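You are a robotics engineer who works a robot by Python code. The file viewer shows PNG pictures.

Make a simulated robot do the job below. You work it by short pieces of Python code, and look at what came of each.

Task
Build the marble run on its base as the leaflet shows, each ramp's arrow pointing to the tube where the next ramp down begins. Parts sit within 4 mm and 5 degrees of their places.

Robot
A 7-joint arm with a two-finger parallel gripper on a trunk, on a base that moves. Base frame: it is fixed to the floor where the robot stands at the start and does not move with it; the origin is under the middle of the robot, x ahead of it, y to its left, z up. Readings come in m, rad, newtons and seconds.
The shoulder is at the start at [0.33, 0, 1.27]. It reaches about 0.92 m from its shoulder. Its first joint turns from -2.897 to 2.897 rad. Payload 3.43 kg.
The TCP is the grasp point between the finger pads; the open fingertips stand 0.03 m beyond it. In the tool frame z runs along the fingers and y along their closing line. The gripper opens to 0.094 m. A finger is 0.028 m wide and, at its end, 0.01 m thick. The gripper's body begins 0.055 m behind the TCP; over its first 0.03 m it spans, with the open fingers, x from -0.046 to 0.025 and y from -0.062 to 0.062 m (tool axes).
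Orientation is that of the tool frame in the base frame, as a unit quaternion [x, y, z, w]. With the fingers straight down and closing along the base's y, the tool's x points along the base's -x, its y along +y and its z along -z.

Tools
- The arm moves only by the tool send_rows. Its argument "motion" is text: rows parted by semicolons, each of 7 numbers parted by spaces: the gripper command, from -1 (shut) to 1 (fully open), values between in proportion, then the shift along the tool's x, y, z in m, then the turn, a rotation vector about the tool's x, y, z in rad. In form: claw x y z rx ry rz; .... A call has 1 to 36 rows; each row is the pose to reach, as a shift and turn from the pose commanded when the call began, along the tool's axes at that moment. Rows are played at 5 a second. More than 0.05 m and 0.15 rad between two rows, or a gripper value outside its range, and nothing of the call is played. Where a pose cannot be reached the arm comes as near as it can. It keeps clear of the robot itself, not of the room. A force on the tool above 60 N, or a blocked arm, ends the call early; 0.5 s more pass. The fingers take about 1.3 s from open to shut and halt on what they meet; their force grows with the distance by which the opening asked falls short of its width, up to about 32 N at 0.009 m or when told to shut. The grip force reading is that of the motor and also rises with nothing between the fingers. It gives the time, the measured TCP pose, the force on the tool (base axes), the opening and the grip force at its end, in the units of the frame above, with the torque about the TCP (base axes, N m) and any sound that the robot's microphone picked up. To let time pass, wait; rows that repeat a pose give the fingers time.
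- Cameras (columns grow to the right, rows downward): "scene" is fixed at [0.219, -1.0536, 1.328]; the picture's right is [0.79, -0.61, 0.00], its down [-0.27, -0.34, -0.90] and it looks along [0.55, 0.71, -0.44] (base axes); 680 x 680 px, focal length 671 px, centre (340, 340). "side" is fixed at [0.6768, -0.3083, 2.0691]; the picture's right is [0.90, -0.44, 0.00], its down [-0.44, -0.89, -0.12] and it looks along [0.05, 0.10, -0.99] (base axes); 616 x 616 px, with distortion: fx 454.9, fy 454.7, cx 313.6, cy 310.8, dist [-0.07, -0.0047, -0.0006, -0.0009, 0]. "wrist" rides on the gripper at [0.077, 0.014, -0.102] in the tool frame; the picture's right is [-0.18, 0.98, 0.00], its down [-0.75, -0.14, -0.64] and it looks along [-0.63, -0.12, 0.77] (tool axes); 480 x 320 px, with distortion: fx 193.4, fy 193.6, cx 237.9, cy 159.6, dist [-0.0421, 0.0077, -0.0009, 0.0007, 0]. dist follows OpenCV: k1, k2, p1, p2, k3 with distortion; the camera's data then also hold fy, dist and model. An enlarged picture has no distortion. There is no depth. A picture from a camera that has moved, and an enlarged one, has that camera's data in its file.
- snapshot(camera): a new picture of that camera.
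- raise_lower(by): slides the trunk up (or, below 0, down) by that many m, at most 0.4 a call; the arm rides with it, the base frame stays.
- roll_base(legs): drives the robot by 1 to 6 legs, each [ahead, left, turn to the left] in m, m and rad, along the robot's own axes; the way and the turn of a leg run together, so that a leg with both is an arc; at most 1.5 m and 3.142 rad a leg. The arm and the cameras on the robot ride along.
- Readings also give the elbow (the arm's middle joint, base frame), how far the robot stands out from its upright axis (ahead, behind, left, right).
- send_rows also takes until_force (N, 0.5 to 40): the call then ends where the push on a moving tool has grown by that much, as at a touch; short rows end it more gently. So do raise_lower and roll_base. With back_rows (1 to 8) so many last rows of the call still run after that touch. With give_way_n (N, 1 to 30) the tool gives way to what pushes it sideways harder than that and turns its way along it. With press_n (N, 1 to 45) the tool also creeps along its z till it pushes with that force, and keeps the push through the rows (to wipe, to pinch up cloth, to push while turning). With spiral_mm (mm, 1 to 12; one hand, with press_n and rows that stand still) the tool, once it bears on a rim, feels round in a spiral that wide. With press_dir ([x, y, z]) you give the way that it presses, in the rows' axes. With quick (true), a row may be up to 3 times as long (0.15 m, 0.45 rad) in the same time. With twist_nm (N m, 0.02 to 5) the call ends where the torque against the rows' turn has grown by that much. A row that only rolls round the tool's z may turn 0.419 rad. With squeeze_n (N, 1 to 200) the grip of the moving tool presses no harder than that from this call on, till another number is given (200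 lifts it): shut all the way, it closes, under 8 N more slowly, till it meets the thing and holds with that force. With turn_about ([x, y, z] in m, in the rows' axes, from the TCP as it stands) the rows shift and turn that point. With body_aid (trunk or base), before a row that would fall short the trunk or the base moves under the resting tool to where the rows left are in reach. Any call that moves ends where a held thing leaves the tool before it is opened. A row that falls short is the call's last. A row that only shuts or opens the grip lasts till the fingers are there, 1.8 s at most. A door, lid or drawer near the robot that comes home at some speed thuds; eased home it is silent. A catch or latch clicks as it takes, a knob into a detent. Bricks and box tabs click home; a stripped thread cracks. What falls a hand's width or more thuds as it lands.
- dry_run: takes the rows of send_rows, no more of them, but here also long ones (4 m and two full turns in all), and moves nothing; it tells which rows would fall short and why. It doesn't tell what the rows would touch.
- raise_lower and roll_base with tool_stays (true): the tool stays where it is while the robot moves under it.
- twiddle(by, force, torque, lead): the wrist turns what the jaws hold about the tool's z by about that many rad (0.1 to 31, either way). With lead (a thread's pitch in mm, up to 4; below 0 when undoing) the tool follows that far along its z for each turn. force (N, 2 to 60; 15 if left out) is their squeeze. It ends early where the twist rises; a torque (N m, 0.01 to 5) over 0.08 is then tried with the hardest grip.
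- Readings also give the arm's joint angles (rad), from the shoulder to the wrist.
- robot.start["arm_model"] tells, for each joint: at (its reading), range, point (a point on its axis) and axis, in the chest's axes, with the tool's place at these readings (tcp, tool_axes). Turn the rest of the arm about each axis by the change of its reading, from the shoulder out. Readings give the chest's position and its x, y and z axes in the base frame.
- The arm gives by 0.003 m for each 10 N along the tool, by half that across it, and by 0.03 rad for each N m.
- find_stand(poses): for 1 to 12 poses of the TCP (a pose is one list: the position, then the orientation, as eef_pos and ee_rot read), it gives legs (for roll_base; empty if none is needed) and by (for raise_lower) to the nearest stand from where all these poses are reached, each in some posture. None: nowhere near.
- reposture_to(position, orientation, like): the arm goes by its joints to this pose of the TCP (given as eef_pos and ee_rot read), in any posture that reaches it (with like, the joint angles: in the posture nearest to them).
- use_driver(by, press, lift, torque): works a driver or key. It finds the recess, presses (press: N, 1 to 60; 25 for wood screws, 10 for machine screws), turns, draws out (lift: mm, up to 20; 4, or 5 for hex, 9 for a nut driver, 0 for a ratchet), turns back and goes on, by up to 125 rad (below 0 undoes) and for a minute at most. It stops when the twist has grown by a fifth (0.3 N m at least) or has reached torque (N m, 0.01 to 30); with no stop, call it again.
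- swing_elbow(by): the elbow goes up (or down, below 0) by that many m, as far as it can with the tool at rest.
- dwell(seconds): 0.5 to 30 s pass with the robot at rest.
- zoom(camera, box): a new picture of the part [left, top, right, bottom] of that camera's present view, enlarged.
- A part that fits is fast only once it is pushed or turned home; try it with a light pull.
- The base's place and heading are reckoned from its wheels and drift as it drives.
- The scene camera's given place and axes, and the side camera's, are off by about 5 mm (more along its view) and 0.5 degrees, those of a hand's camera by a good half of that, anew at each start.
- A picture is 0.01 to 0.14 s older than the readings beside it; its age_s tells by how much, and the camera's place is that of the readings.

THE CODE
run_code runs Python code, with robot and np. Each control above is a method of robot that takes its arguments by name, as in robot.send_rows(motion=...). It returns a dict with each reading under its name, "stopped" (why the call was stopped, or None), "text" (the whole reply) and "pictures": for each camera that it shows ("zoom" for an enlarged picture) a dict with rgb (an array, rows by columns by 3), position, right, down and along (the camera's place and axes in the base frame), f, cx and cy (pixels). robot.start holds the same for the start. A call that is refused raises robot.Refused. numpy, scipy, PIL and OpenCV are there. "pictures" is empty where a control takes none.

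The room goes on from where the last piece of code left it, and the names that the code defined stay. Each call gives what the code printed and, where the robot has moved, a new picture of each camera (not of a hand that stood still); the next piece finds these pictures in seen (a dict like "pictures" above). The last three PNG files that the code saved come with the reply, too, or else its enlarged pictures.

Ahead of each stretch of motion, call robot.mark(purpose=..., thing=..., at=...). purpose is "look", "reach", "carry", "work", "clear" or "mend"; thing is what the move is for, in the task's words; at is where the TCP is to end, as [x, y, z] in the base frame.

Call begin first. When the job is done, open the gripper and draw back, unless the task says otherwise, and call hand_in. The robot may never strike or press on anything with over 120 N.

Request:
begin()

```text
The code runs in /workdir/runs/start0.
time_s: 0.0
eef_pos: [0.6077, 0.2481, 1.1948]
ee_rot: [0.0, 1.0, 0.0, -0.001]
contact_force: [-0.5, -0.1, -0.7]
wrist_torque: [-0.03, -0.01, 0.01]
width: 0.0939
grip_force: 0.0
joint angles: [-1.655, 1.511, 1.145, 1.979, -1.691, -1.984, -0.339]
elbow: [0.3314, 0.3726, 1.262]
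trunk travel left (down, up): [-0.465, 0.145]
robot x, y, heading: [-0.0005, 0.0006, 0.001]
stands out: [0.679, 0.45, 0.437, 0.29]
chest position: [0.332, 0.0005, 1.2698]
chest axes: [[1.0, 0.0, -0.0001], [0.0, 1.0, -0.0001], [0.0001, 0.0001, 1.0]]
at 0 s; pictures: scene, wrist, side
```

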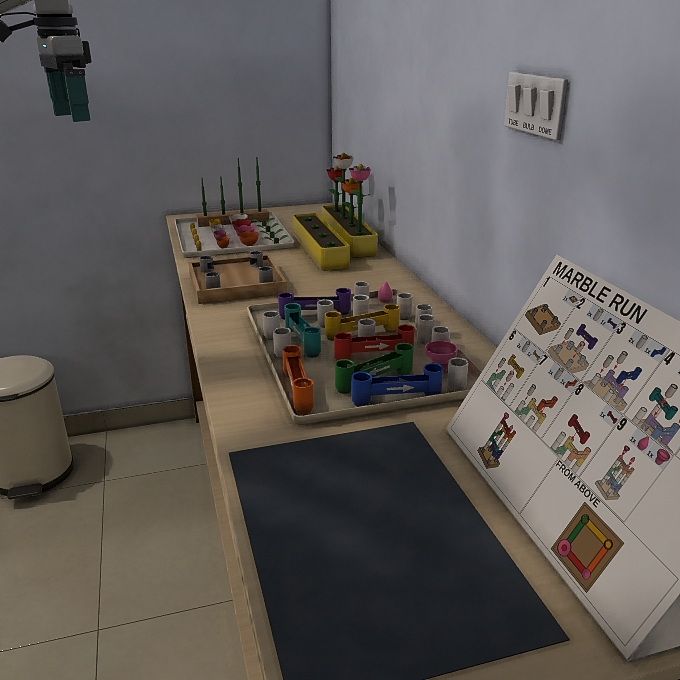

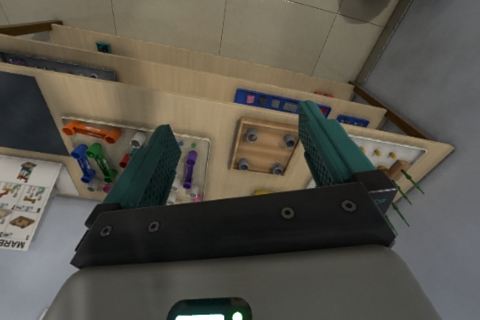

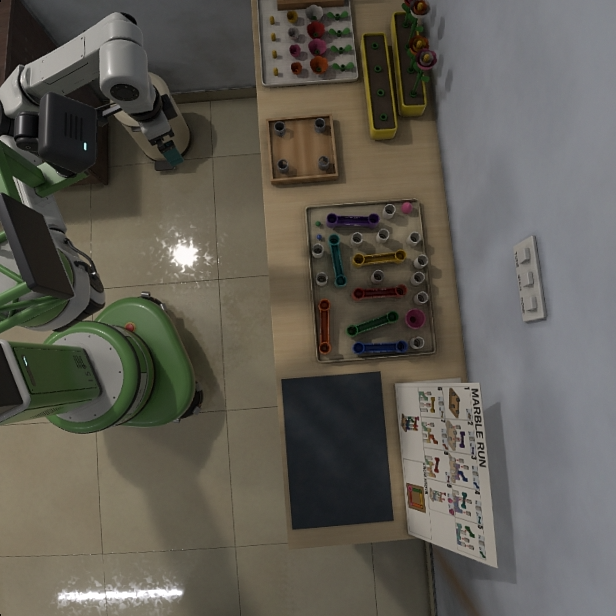

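```python
import numpy as np, cv2
from PIL import Image
print(robot.start.keys())
print(robot.start["arm_model"])
for k,v in robot.start['pictures'].items():
    print(k,{a:b for a,b in v.items() if a!='rgb'})
r=robot.zoom(camera='scene',box=[440,240,680,480])
print(r['text'])
z=r['pictures']['zoom']; print(z['rgb'].shape,{a:b for a,b in z.items() if a!='rgb'})
r=robot.zoom(camera='scene',box=[440,420,680,660])
r=robot.zoom(camera='side',box=[360,370,560,570])
```

```text
dict_keys(['stopped', 'text', 'time_s', 'eef_pos', 'ee_rot', 'contact_force', 'wrist_torque', 'width', 'grip_force', 'joint angles', 'elbow', 'trunk travel left (down, up)', 'robot x, y, heading', 'stands out', 'chest position', 'chest axes', 'pictures', 'arm_model'])
{'at': [-1.6544, 1.51163, 1.14529, 1.9799, -1.6907, -1.98409, -0.3379], 'range': [[-2.86234, 2.86234], [-1.15192, 2.16421], [-2.56563, 2.56563], [0.03491, 2.56563], [-2.86234, 2.86234], [-2.00713, 2.00713], [-3.00197, 3.00197]], 'point': [[-0.0002, -0.0002, 0.1003], [-0.0002, -0.0002, 0.0003], [-0.0094, 0.1105, -0.0063], [0.0029, 0.3726, -0.0062], [0.1045, 0.3764, 0.0402], [0.2764, 0.2475, 0.1301], [0.2764, 0.2475, 0.0601]], 'axis': [[0.0001, 0.0001, -1.0], [0.9965, 0.0835, 0.0001], [-0.0833, 0.9948, -0.059], [0.4159, -0.0191, -0.9092], [0.864, -0.3036, 0.4016], [-0.3315, -0.9435, -0.0001], [0.0001, 0.0001, -1.0]], 'slides': [False, False, False, False, False, False, False], 'tcp': [0.2764, 0.2476, -0.0749], 'tool_axes': [[-1.0, 0.0, -0.0001], [0.0, 1.0, 0.0001], [0.0001, 0.0001, -1.0]]}
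scene {'position': array([ 0.219 , -1.0536,  1.328 ]), 'right': array([ 0.792 , -0.6106,  0.    ]), 'down': array([-0.2657, -0.3446, -0.9003]), 'along': array([ 0.5497,  0.713 , -0.4352]), 'f': 670.9, 'cx': 340.0, 'cy': 340.0, 'age_s': 0.094}
wrist {'position': array([0.5288, 0.2626, 1.2956]), 'right': array([ 0.1855,  0.9826, -0.001 ]), 'down': array([ 0.7548, -0.1418,  0.6404]), 'along': array([ 0.6292, -0.1195, -0.768 ]), 'f': 193.4, 'cx': 237.9, 'cy': 159.6, 'fy': 193.6, 'dist': array([-0.0421,  0.0077, -0.0009,  0.0007,  0.    ]), 'model': 'radial', 'age_s': 0.076}
side {'position': array([ 0.6768, -0.3083,  2.0691]), 'right': array([ 0.8988, -0.4383,  0.    ]), 'down': array([-0.4354, -0.8927, -0.1163]), 'along': array([ 0.051 ,  0.1046, -0.9932]), 'f': 454.9, 'cx': 313.6, 'cy': 310.8, 'fy': 454.7, 'dist': array([-0.07  , -0.0047, -0.0006, -0.0009,  0.    ]), 'model': 'radial', 'age_s': 0.084}
2.83 times; it has an f, cx and cy of its own
(680, 680, 3) {'position': array([ 0.219 , -1.0536,  1.328 ]), 'right': array([ 0.792 , -0.6106,  0.    ]), 'down': array([-0.2657, -0.3446, -0.9003]), 'along': array([ 0.5497,  0.713 , -0.4352]), 'f': 1901.0, 'cx': -283.3, 'cy': 283.3, 'age_s': 0.094}
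at 0 s; pictures: 002_zoom.png, 003_zoom.png, 004_zoom.png
```

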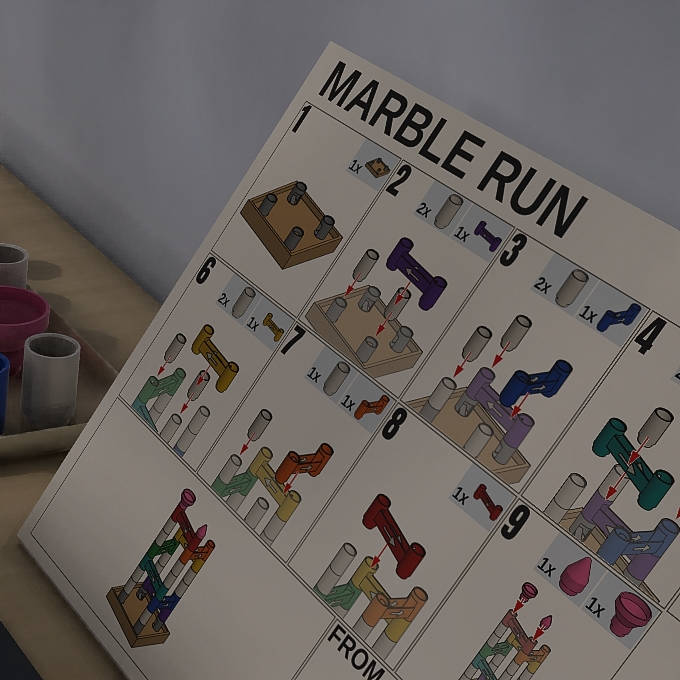

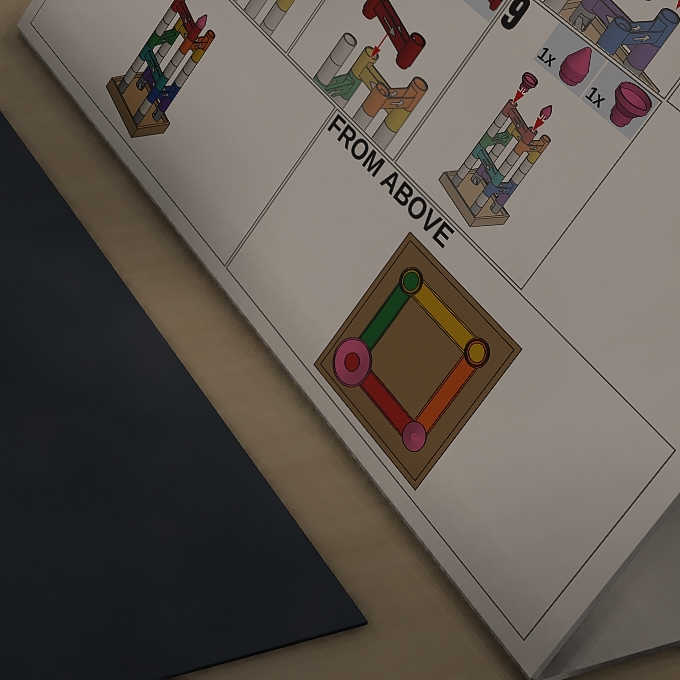

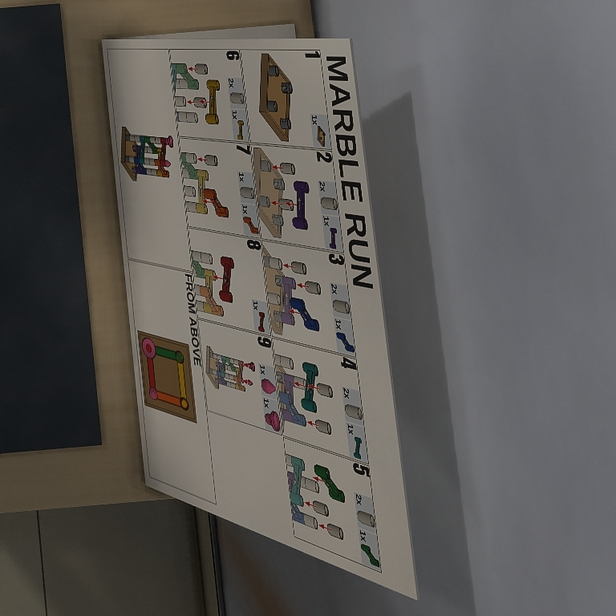

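```python
import os
def cam_proj(c,P):
    P=np.atleast_2d(np.asarray(P,float))
    d=P-c['position']
    R=np.array([c['right'],c['down'],c['along']])
    q=d@R.T
    x=q[:,0]/q[:,2]; y=q[:,1]/q[:,2]
    if 'dist' in c and c['dist'] is not None:
        k1,k2,p1,p2,k3=c['dist']
        r2=x*x+y*y
        rad=1+k1*r2+k2*r2**2+k3*r2**3
        x,y=x*rad+2*p1*x*y+p2*(r2+2*x*x), y*rad+p1*(r2+2*y*y)+2*p2*x*y
    return np.stack([c['f']*x+c['cx'],c.get('fy',c['f'])*y+c['cy']],1)
def cam_ray(c,uv):
    uv=np.atleast_2d(np.asarray(uv,float))
    if 'dist' in c and c['dist'] is not None:
        K=np.array([[c['f'],0,c['cx']],[0,c.get('fy',c['f']),c['cy']],[0,0,1]])
        xy=cv2.undistortPointsIter(uv.reshape(-1,1,2),K,np.array(c['dist'],float),None,None,(cv2.TERM_CRITERIA_COUNT|cv2.TERM_CRITERIA_EPS,50,1e-9)).reshape(-1,2)
    else:
        xy=np.stack([(uv[:,0]-c['cx'])/c['f'],(uv[:,1]-c['cy'])/c.get('fy',c['f'])],1)
    d=xy[:,:1]*c['right']+xy[:,1:]*c['down']+c['along']
    return d/np.linalg.norm(d,axis=1,keepdims=True)
def on_z(c,uv,z):
    d=cam_ray(c,uv); t=(z-c['position'][2])/d[:,2]
    return c['position']+d*t[:,None]
def triang(obs):
    A=np.zeros((3,3));b=np.zeros(3)
    for c,uv in obs:
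        d=cam_ray(c,uv)[0]; M=np.eye(3)-np.outer(d,d); A+=M; b+=M@c['position']
    p=np.linalg.solve(A,b)
    return p,[round(float(np.linalg.norm(np.cross(cam_ray(c,uv)[0],p-c['position']))),4) for c,uv in obs]
def zoom(cam,box):
    return robot.zoom(camera=cam,box=[int(b) for b in box])['pictures']['zoom']
def save(a,name):
    Image.fromarray(np.ascontiguousarray(a).astype(np.uint8)).save(name)
C0=robot.start['pictures']
zs=zoom('scene',[440,240,680,480]); zs2=zoom('scene',[440,420,680,660]); zd=zoom('side',[360,370,560,570])
TL=triang([(zs,[331,42]),(zd,[350,39])]);print(TL)
BL=triang([(zs,[18,540]),(zd,[102,39])]);print(BL)
BR=triang([(zs2,[528,676]),(zd,[146,486])]);print(BR)
```

```text
(array([ 1.00560233, -0.52125074,  1.02320693]), [0.0072, 0.0072])
(array([ 0.86758136, -0.46567249,  0.75690503]), [0.0077, 0.0077])
(array([ 0.71170124, -0.85905669,  0.76158634]), [0.0081, 0.0081])
at 0 s; pictures: 005_zoom.png, 006_zoom.png, 007_zoom.png
```

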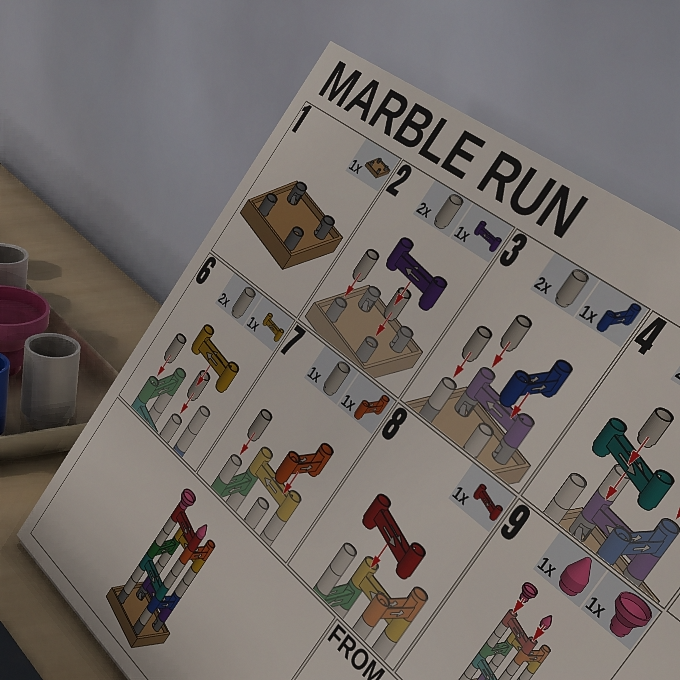

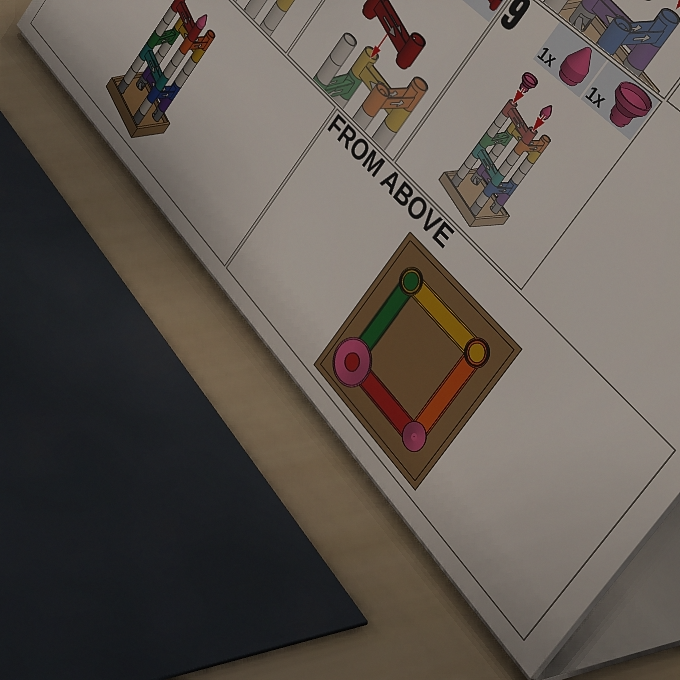

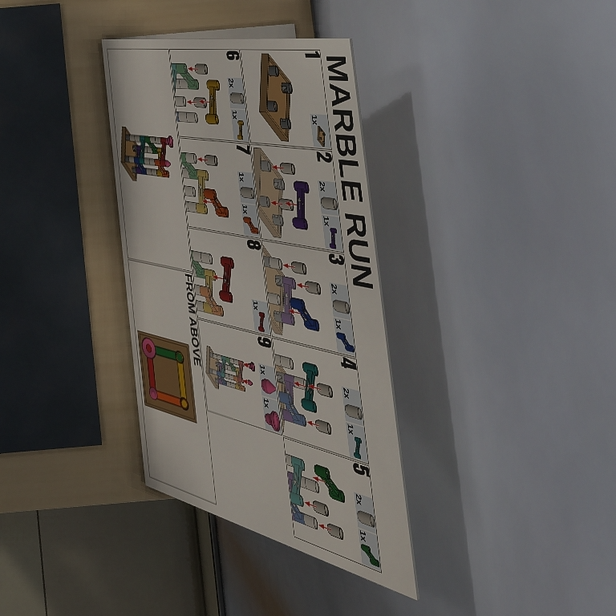

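```python
def norm_xy(c,uv):
    d=cam_ray(c,uv); R=np.array([c['right'],c['down'],c['along']]); q=d@np.linalg.inv(R); return q[:,:2]/q[:,2:]
W,H=420,297
Hd=cv2.getPerspectiveTransform(np.float32([[0,0],[0,H],[W,H],[W,0]]),np.float32(norm_xy(zd,[[350,39],[102,39],[146,486],[417,600]])))
# scene: 3 corners + extra features
def side2leaf(uv): return cv2.perspectiveTransform(np.float32(norm_xy(zd,uv)).reshape(-1,1,2),np.linalg.inv(Hd)).reshape(-1,2)
ex=side2leaf([[128,259],[216,503],[321,50],[209,419]])
print(ex)
src=np.vstack([[[0,0],[0,H],[W,H]],ex])
dst=np.vstack([norm_xy(zs,[[331,42],[18,540]]),norm_xy(zs2,[[528,676],[226,265],[674,449]]),norm_xy(zs,[[305,102]]),norm_xy(zs2,[[521,290]])])
Hs,_=cv2.findHomography(src,dst)
def leaf(cam,x0,y0,x1,y1,s=8):
    Hm=Hs if cam=='scene' else Hd
    c=C0[cam]
    cs=cv2.perspectiveTransform(np.float32([[x0,y0],[x1,y0],[x1,y1],[x0,y1]]).reshape(-1,1,2),Hm).reshape(-1,2)
    P=c['position']+cs[:,:1]*c['right']+cs[:,1:]*c['down']+c['along']
    uv=cam_proj(c,P); lo=uv.min(0)-2; hi=uv.max(0)+2
    n=c['rgb'].shape[0]
    sz=min(max(hi-lo),n); cen=(lo+hi)/2
    lo=np.clip(cen-sz/2,0,n-sz)
    z=zoom(cam,[lo[0],lo[1],lo[0]+sz,lo[1]+sz])
    K=np.array([[z['f'],0,z['cx']],[0,z.get('fy',z['f']),z['cy']],[0,0,1]])
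    S=np.array([[1/s,0,x0],[0,1/s,y0],[0,0,1]])
    im=cv2.warpPerspective(z['rgb'],K@Hm@S,(int((x1-x0)*s),int((y1-y0)*s)),flags=cv2.INTER_CUBIC|cv2.WARP_INVERSE_MAP)
    return np.clip(im.astype(float)*1.6,0,255).astype(np.uint8)
save(np.hstack([leaf('scene',5+82*i,35,5+82*(i+1),125,7) for i in range(3)]),'a.png')
save(np.hstack([leaf('side',5+82*i,35,5+82*(i+1),125,7) for i in range(2,5)]),'b.png')
save(np.hstack([leaf('scene',5+82*i,118,5+82*(i+1),208,7) for i in range(3)]),'c.png')
```

```text
[[209.73308  290.6751  ]
 [408.973    205.03271 ]
 [  8.829513  29.882362]
 [336.7201   202.82605 ]]
at 0 s; pictures: a.png, b.png, c.png
```

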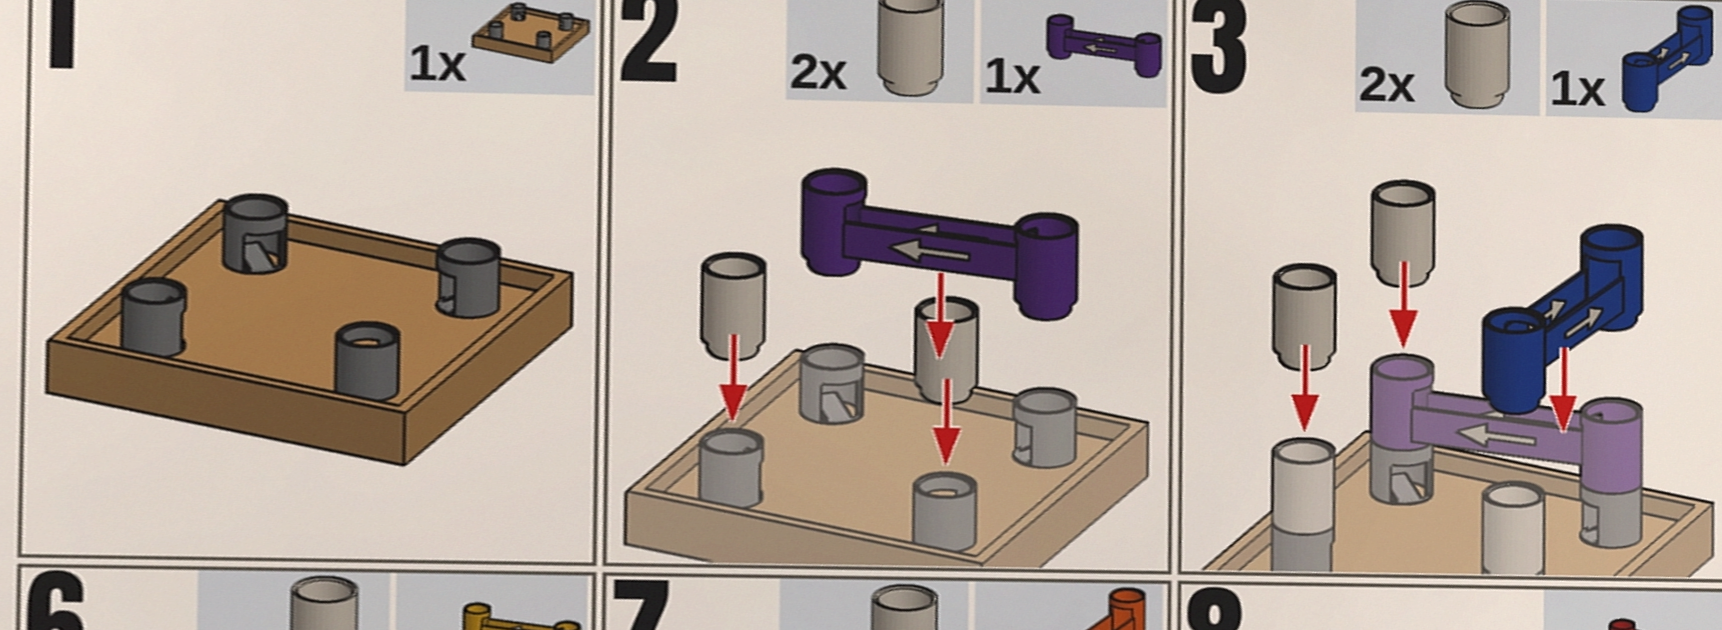

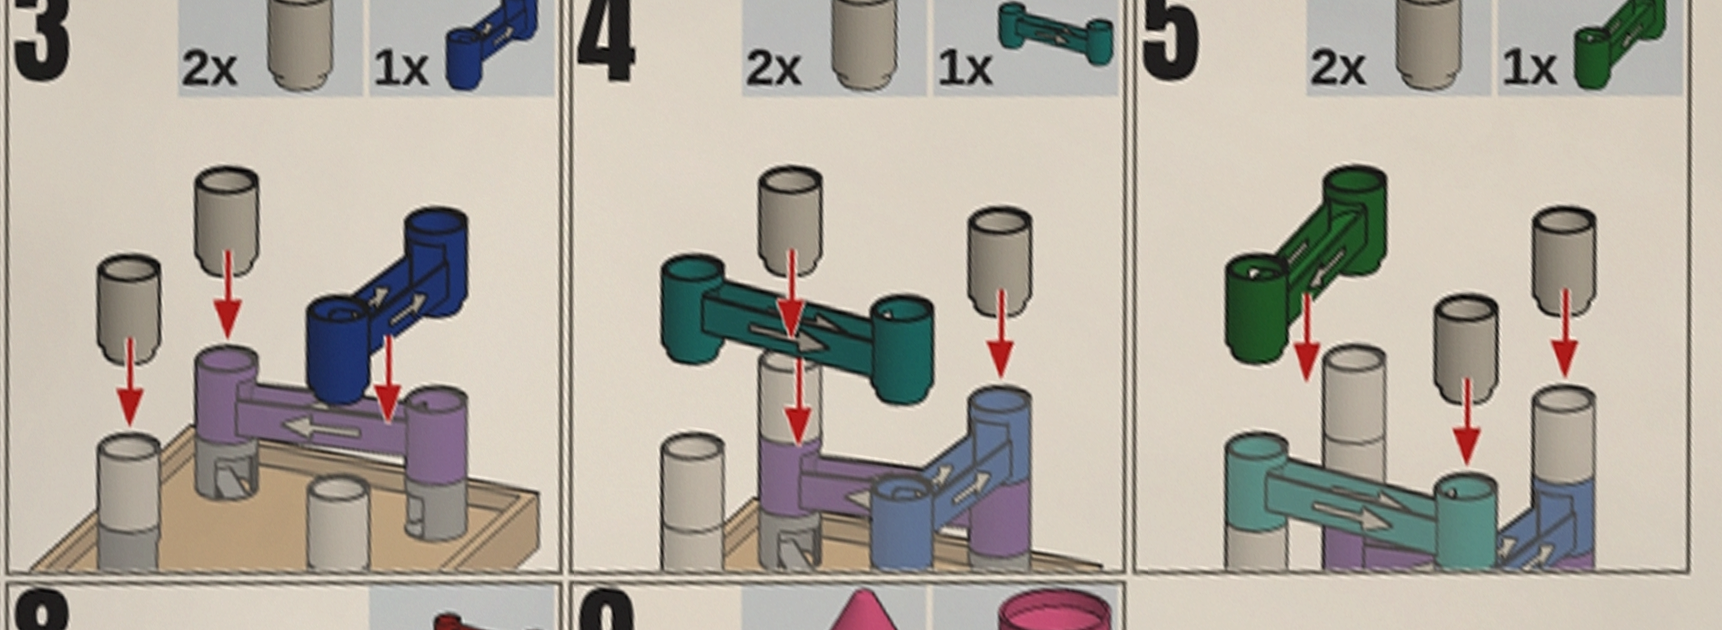

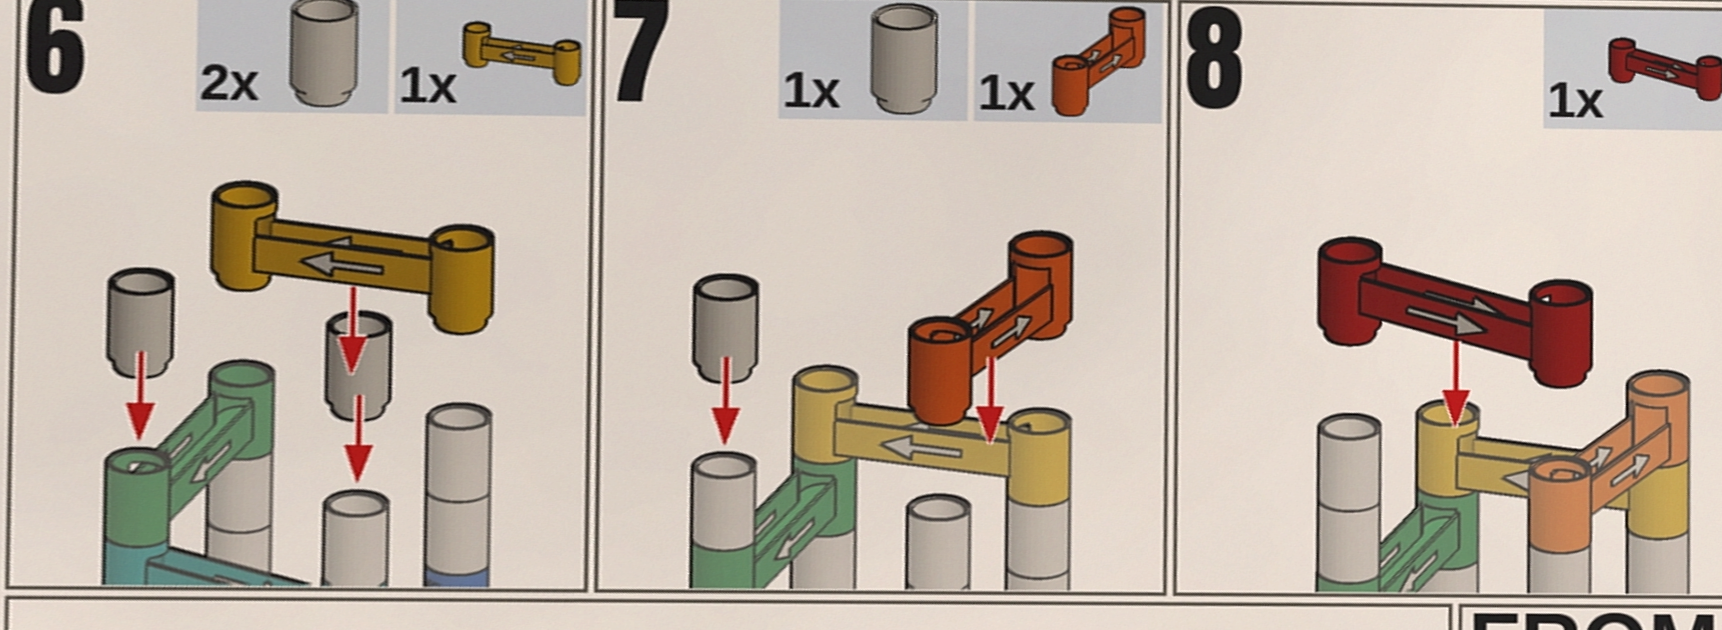

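```python
save(np.hstack([leaf('scene',250,115,340,208,8),leaf('scene',60,200,150,293,8)]),'a.png')
zb=zoom('side',[255,100,358,203]); zb2=zoom('scene',[180,225,294,339])
def br(a,g=1.6): return np.clip(a.astype(float)*g,0,255).astype(np.uint8)
save(np.hstack([cv2.resize(br(zb['rgb']),(680,680)),br(zb2['rgb'])]),'b.png')
zt=zoom('side',[285,190,465,370]); zt2=zoom('scene',[240,230,490,480])
save(np.hstack([cv2.resize(br(zt['rgb']),(900,900),interpolation=cv2.INTER_CUBIC),cv2.resize(br(zt2['rgb']),(900,900),interpolation=cv2.INTER_CUBIC)]),'c.png')
```

```text
at 0 s; pictures: a.png, b.png, c.png
```

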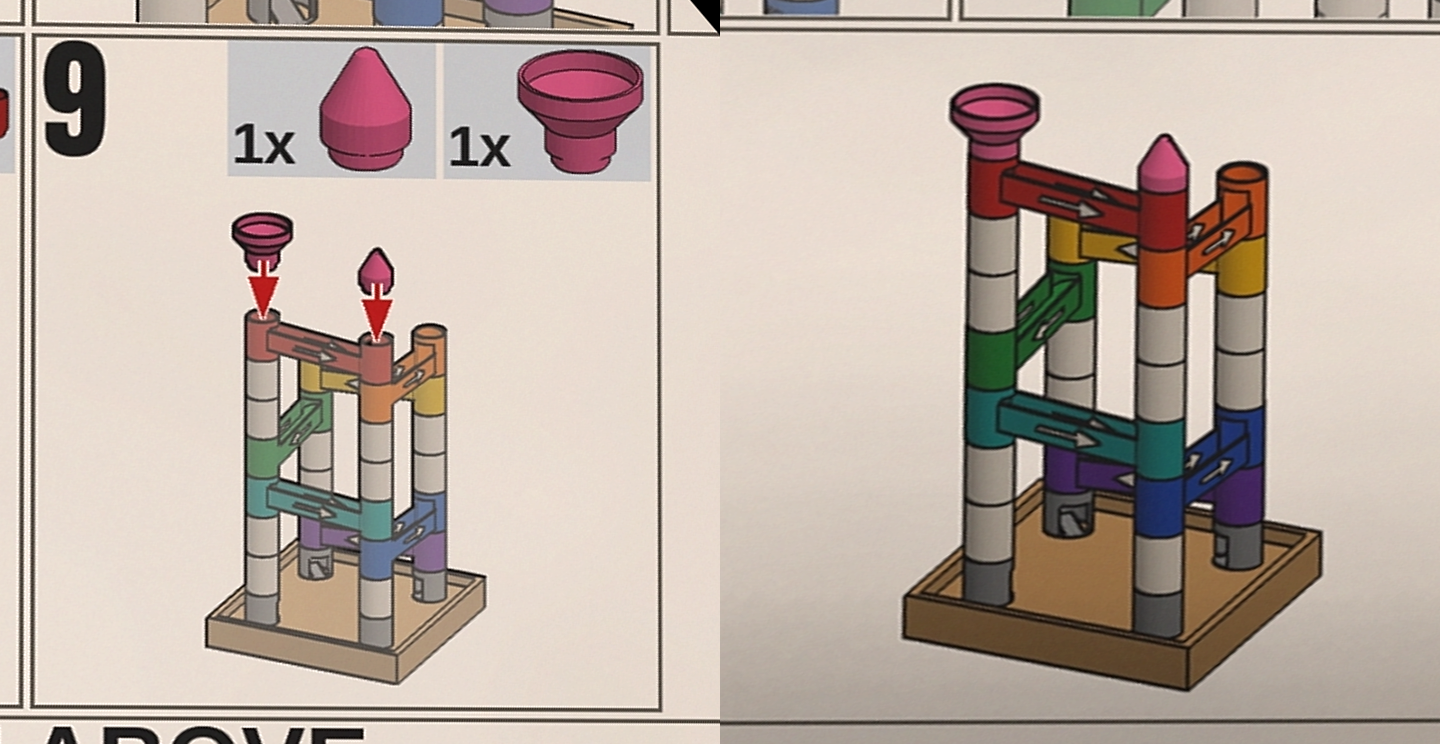

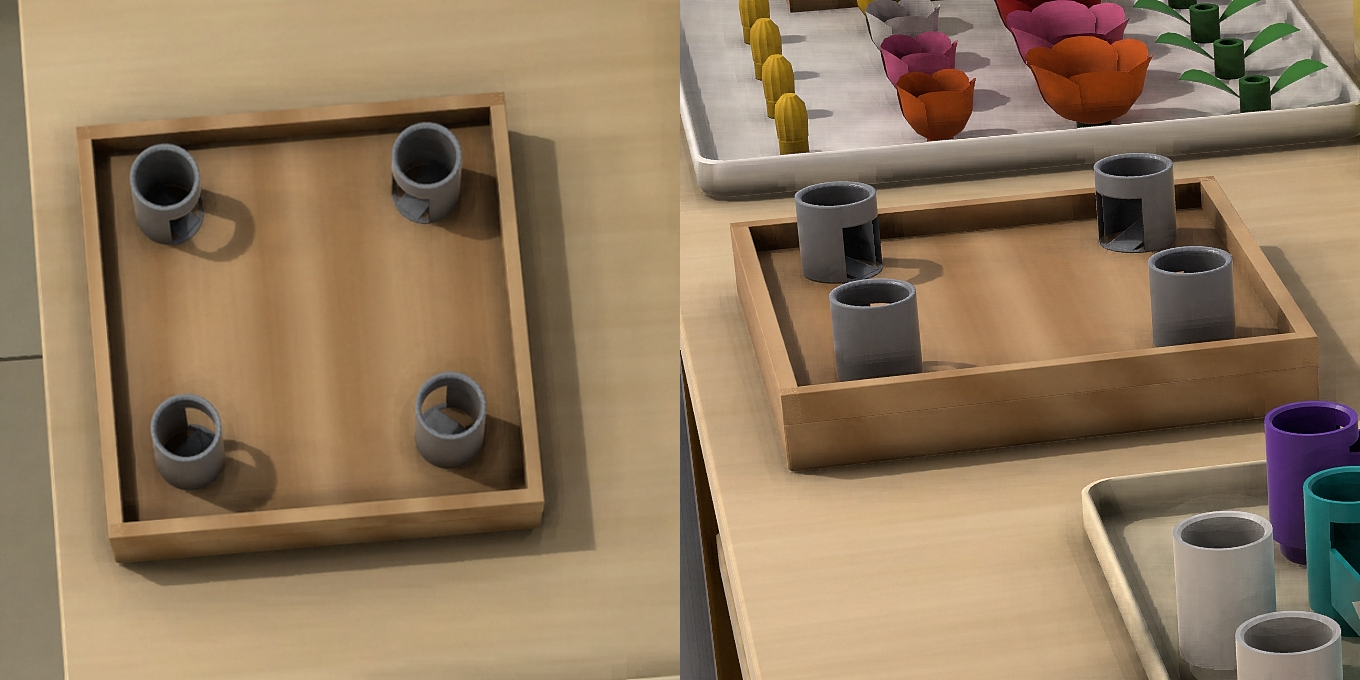

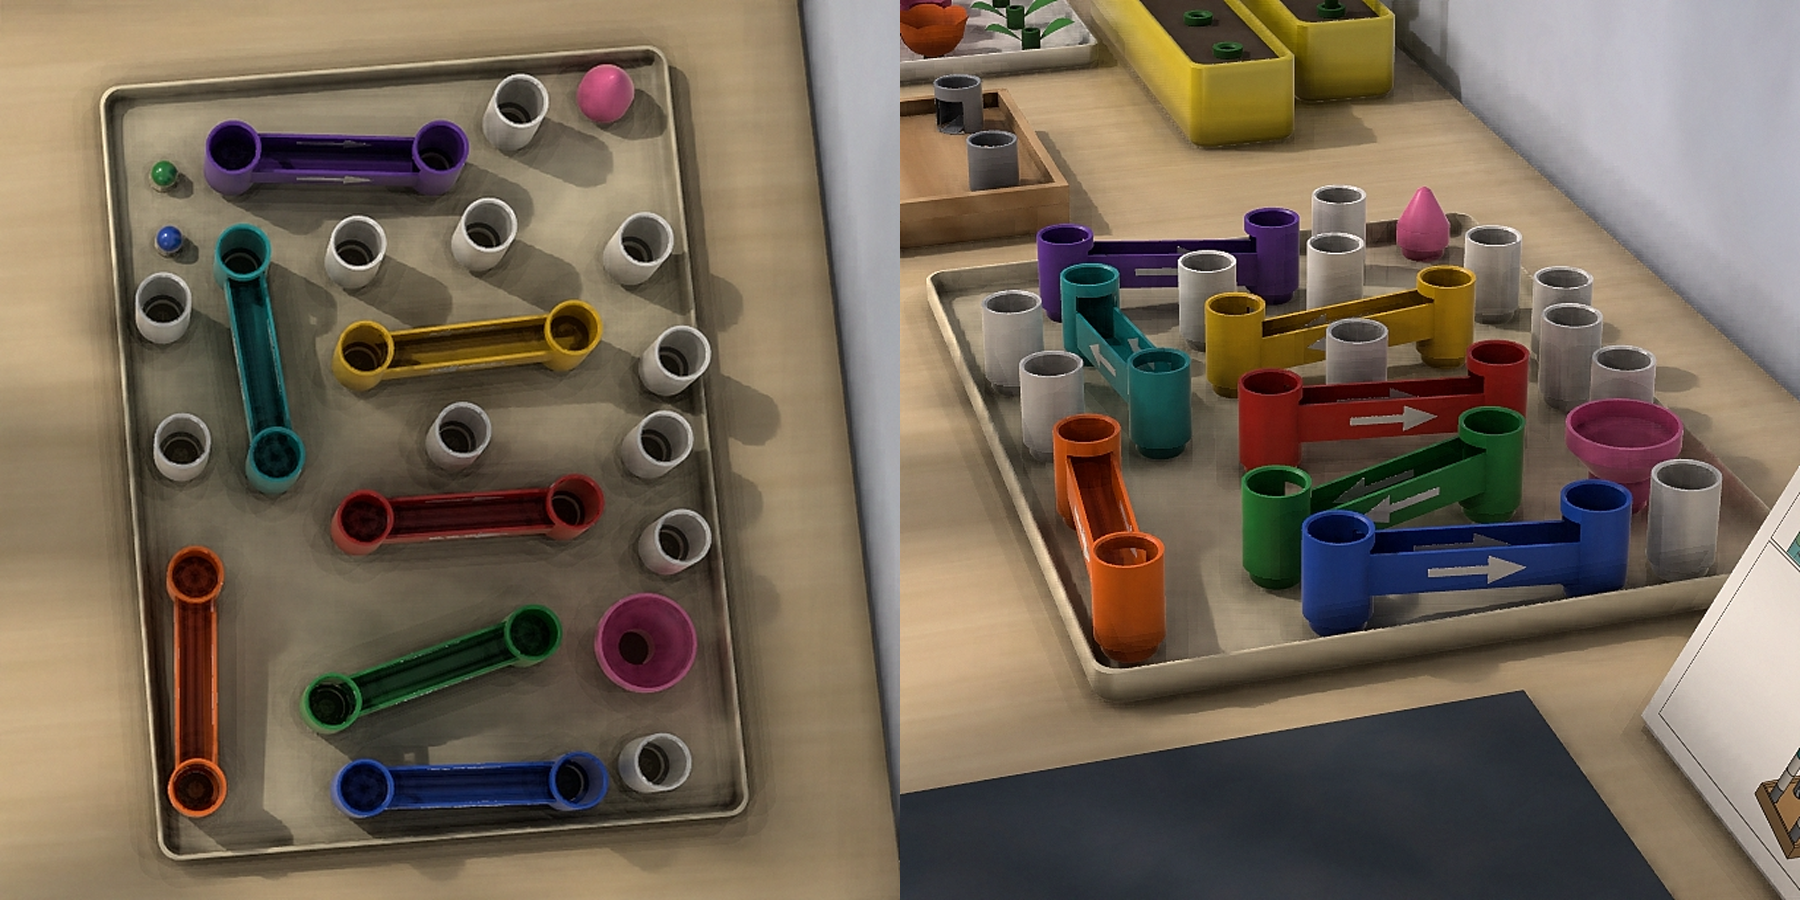

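```python
def big(z,n=900,g=1.6): return cv2.resize(br(z['rgb'],g),(n,int(n*z['rgb'].shape[0]/z['rgb'].shape[1])),interpolation=cv2.INTER_CUBIC)
z1=zoom('scene',[325,320,435,430]); z2=zoom('scene',[390,300,500,410])
save(np.hstack([big(z1),big(z2)]),'a.png')
z3=zoom('scene',[255,275,365,385]); z4=zoom('scene',[335,260,445,370])
save(np.hstack([big(z3),big(z4)]),'b.png')
z5=zoom('side',[305,195,405,295]); z6=zoom('side',[340,270,440,370])
save(np.hstack([big(z5),big(z6)]),'c.png')
```

```text
at 0 s; pictures: a.png, b.png, c.png
```

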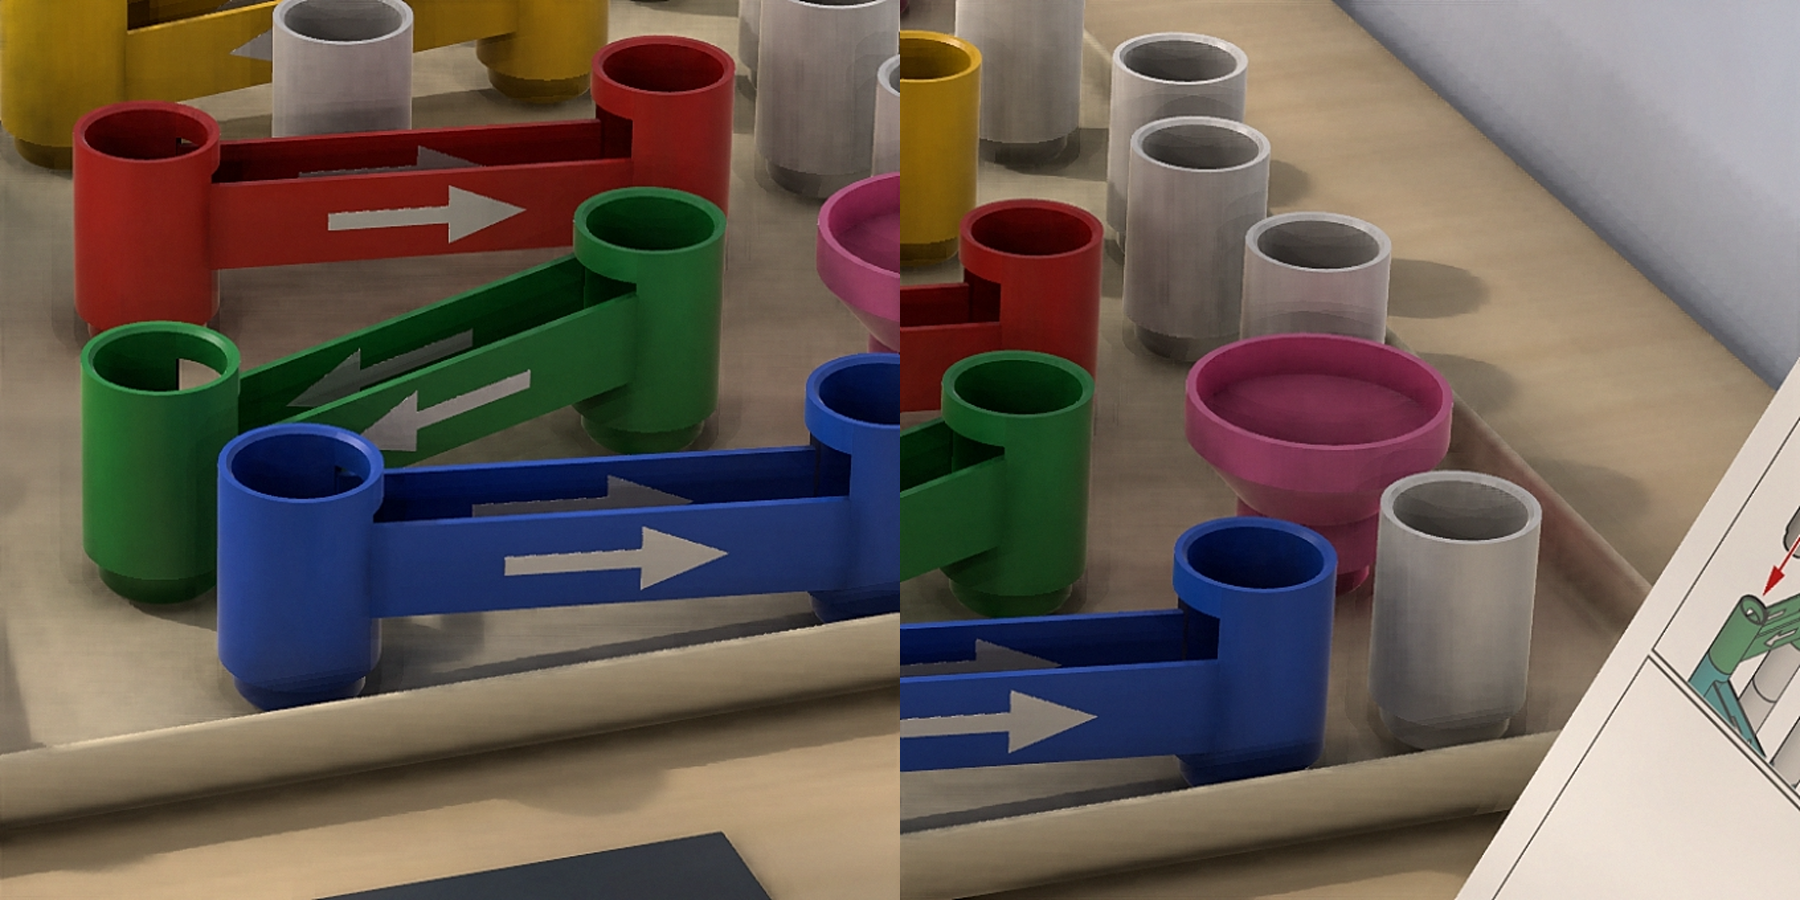

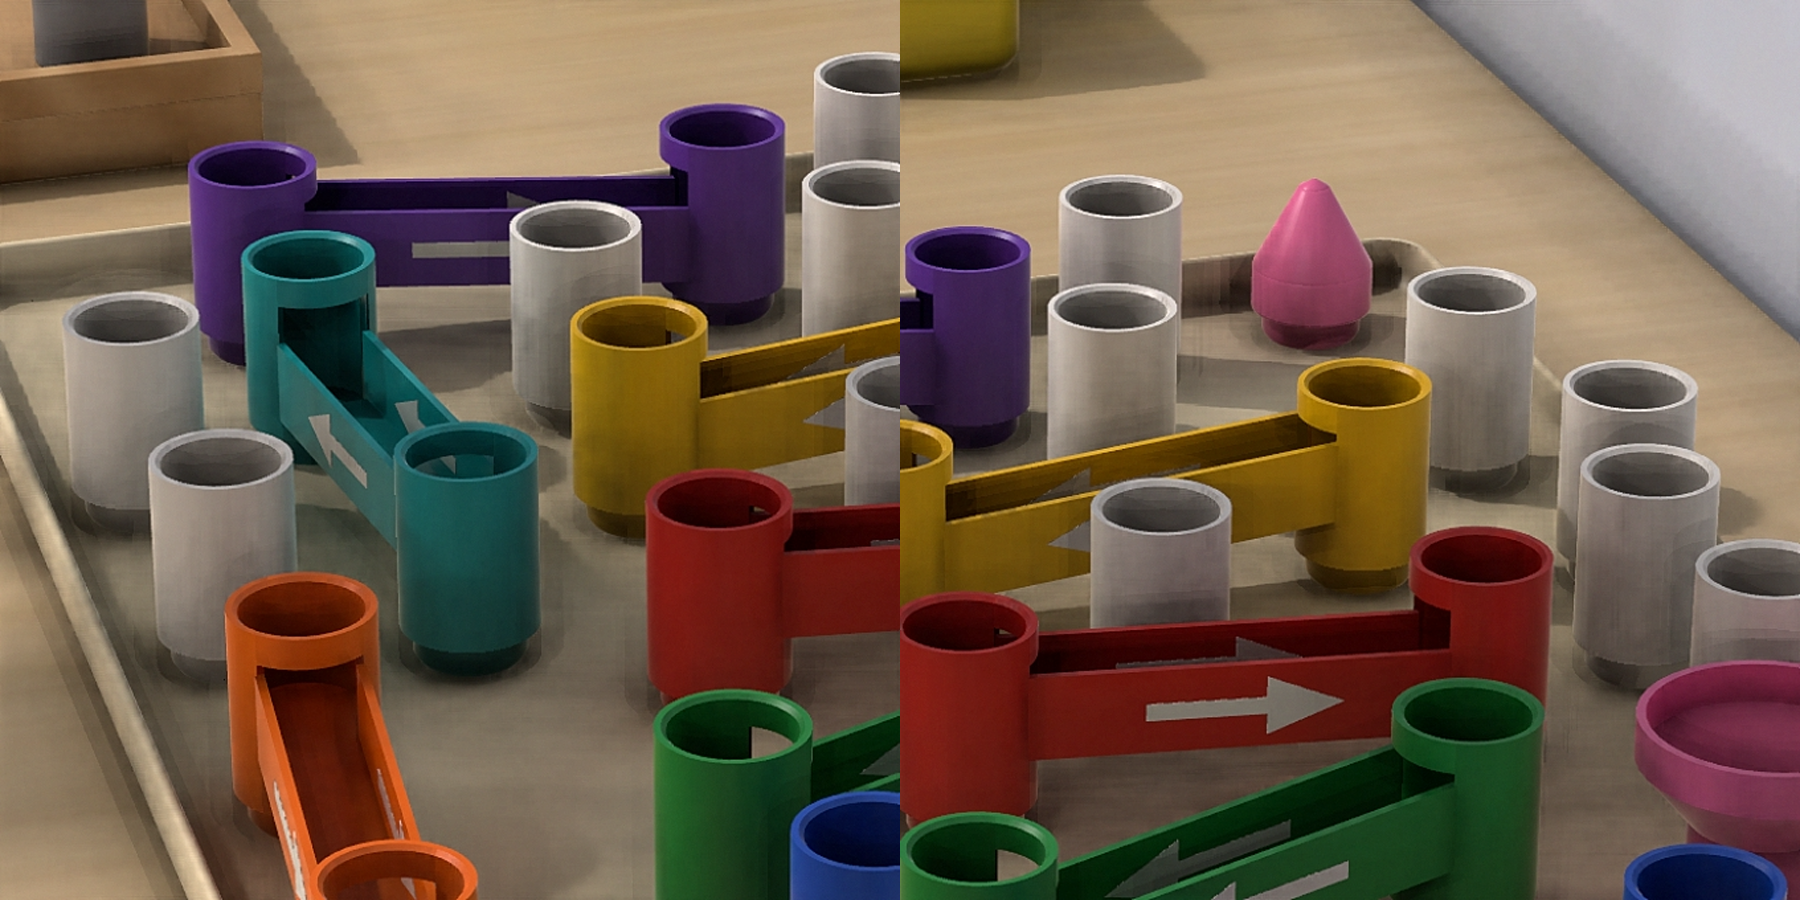

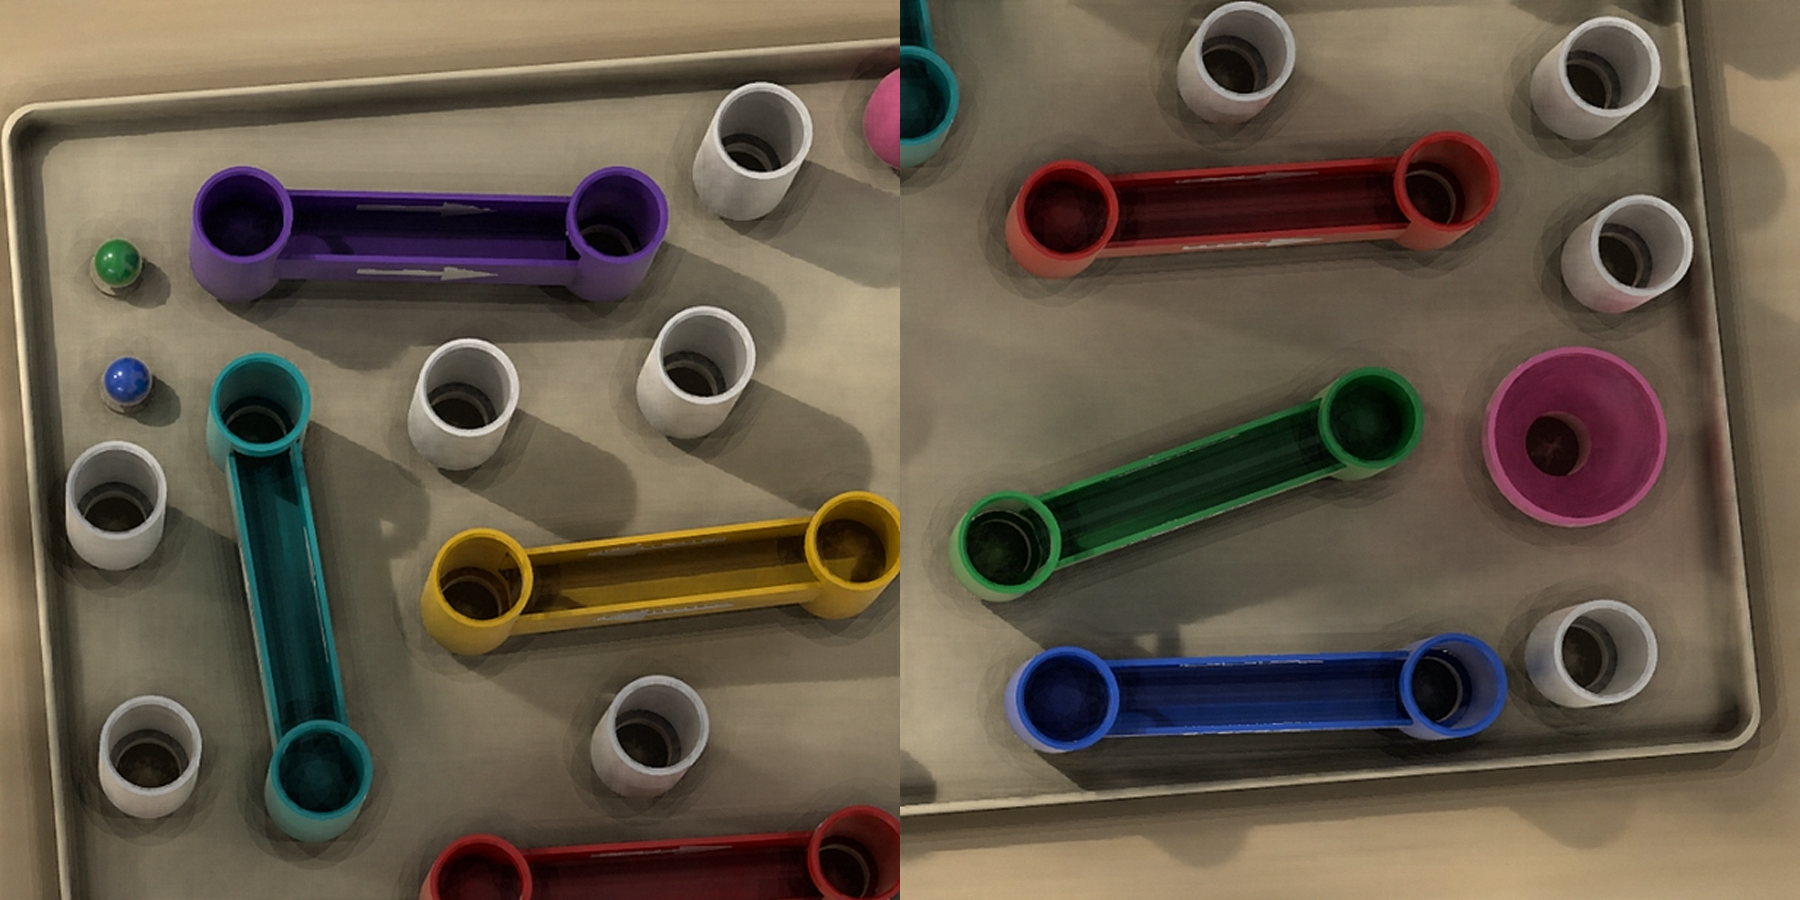

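```python
from scipy.optimize import least_squares
from scipy.spatial.transform import Rotation as Rot
from scipy.ndimage import map_coordinates, gaussian_filter
np.set_printoptions(precision=4,suppress=True,linewidth=160)
init={'purple_s':((233,146),(1065,236)),'purple_e':((441,146),(1272,219)),'teal_e':((244,251),(1091,276)),'teal_s':((277,453),(1160,362)),
'yellow_e':((366,347),(1236,304)),'yellow_s':((574,326),(1447,279)),'red_s':((366,516),(1271,382)),'red_e':((576,501),(1498,353)),
'green_e':((333,699),(1277,481)),'green_s':((534,630),(1492,421)),'blue_s':((365,786),(1339,526)),'blue_e':((580,778),(1596,496)),
'orange_s':((196,573),(1087,428)),'orange_e':((197,786),(1129,550)),
'T1':((522,98),(1338,195)),'T2':((490,223),(1336,243)),'T3':((359,241),(1207,261)),'T4':((646,237),(1493,236)),'T5':((164,298),(1012,301)),
'T6':((684,350),(1563,278)),'T7':((464,428),(1357,331)),'T8':((666,435),(1572,316)),'T9':((183,440),(1051,364)),'T10':((684,534),(1624,358)),'T11':((664,759),(1686,475)),
'funnel':((648,641),(1624,423)),'captip':((612,84),(1424,187))}
obs0={}
for k,(a,b) in init.items():
    obs0[k]=[(zt,np.array(a)*616/900),(zt2,(np.array(b)-[900,0])*680/900)]
for k,a,b in [('FL',(166,178),(836,194)),('BL',(427,155),(1134,165)),('FR',(187,427),(873,292)),('BR',(451,404),(1191,260))]:
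    obs0[k]=[(zb,np.array(a)*616/680),(zb2,np.array(b)-[680,0])]
P0={}
for k,o in obs0.items():
    P0[k],e=triang(o); print(k,P0[k],e)
for c in ['purple','blue','teal','green','yellow','orange','red']:
    print(c,np.linalg.norm(P0[c+'_e']-P0[c+'_s']))
print([np.linalg.norm(P0[a]-P0[b]) for a,b in [('FL','FR'),('FR','BR'),('BR','BL'),('BL','FL')]])
print('base front',on_z(C0['side'],[[203,400],[165,305],[195,350]],0.1))
print('table edge',on_z(C0['side'],[[253,0],[272,300],[289,547]],0.755))
print(on_z(zt,np.array([[337,241],[386,241]])*616/900,P0['T3'][2]))
```

```text
purple_s [0.9116 0.0385 0.8072] [0.0063, 0.0063]
purple_e [ 1.02   -0.015   0.8079] [0.0068, 0.0068]
teal_e [ 0.8897 -0.0205  0.8077] [0.0064, 0.0064]
teal_s [ 0.8544 -0.1349  0.8076] [0.0067, 0.0067]
yellow_e [ 0.9275 -0.1024  0.8089] [0.0068, 0.0068]
yellow_s [ 1.0408 -0.1441  0.8077] [0.0073, 0.0073]
red_s [ 0.8835 -0.1899  0.8084] [0.0067, 0.0067]
red_e [ 0.9947 -0.2351  0.8092] [0.0072, 0.0072]
green_e [ 0.8203 -0.275   0.8084] [0.007, 0.007]
green_s [ 0.9397 -0.2903  0.8088] [0.0073, 0.0073]
blue_s [ 0.8146 -0.3268  0.8092] [0.0072, 0.0072]
blue_e [ 0.9247 -0.3761  0.8089] [0.0074, 0.0074]
orange_s [ 0.7822 -0.1764  0.8086] [0.0064, 0.0064]
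orange_e [ 0.7302 -0.2851  0.8078] [0.0071, 0.0071]
T1 [ 1.0747 -0.0098  0.8083] [0.0062, 0.0062]
T2 [ 1.0244 -0.0686  0.8089] [0.0067, 0.0067]
T3 [ 0.9515 -0.0446  0.8087] [0.0064, 0.0064]
T4 [ 1.1015 -0.1157  0.809 ] [0.0069, 0.0069]
T5 [ 0.8357 -0.0252  0.8088] [0.0062, 0.0062]
T6 [ 1.0903 -0.1843  0.8088] [0.0069, 0.0069]
T7 [ 0.9564 -0.1691  0.8088] [0.0067, 0.0067]
T8 [ 1.0584 -0.2238  0.8086] [0.0071, 0.0071]
T9 [ 0.809  -0.1043  0.8082] [0.0061, 0.0061]
T10 [ 1.041  -0.2791  0.8092] [0.0073, 0.0073]
T11 [ 0.9717 -0.3873  0.8091] [0.0073, 0.0073]
funnel [ 0.9958 -0.3243  0.8039] [0.0072, 0.0072]
captip [ 1.1275 -0.0254  0.8056] [0.0074, 0.0074]
FL [0.8978 0.3619 0.8058] [0.0054, 0.0054]
BL [1.0105 0.3189 0.8062] [0.006, 0.006]
FR [0.855  0.2498 0.8061] [0.0054, 0.0054]
BR [0.9678 0.2067 0.8062] [0.0061, 0.0061]
purple 0.12090523258142037
blue 0.1207195601337937
teal 0.11969610995209062
green 0.12042168213963925
yellow 0.12071685265607827
orange 0.12044292291427938
red 0.12010672702935929
[np.float64(0.12001018359519043), np.float64(0.12074281390526591), np.float64(0.12009010980626432), np.float64(0.12058703648206985)]
base front [[ 0.1828 -0.2395  0.1   ]
 [ 0.2022  0.2083  0.1   ]
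 [ 0.2407 -0.0295  0.1   ]]
table edge [[ 1.0173  0.8434  0.755 ]
 [ 0.6491 -0.0882  0.755 ]
 [ 0.391  -0.7381  0.755 ]]
[[ 0.9349 -0.0355  0.8087]
 [ 0.9602 -0.0478  0.8087]]
at 0 s; pictures: none, as the robot has not moved
```

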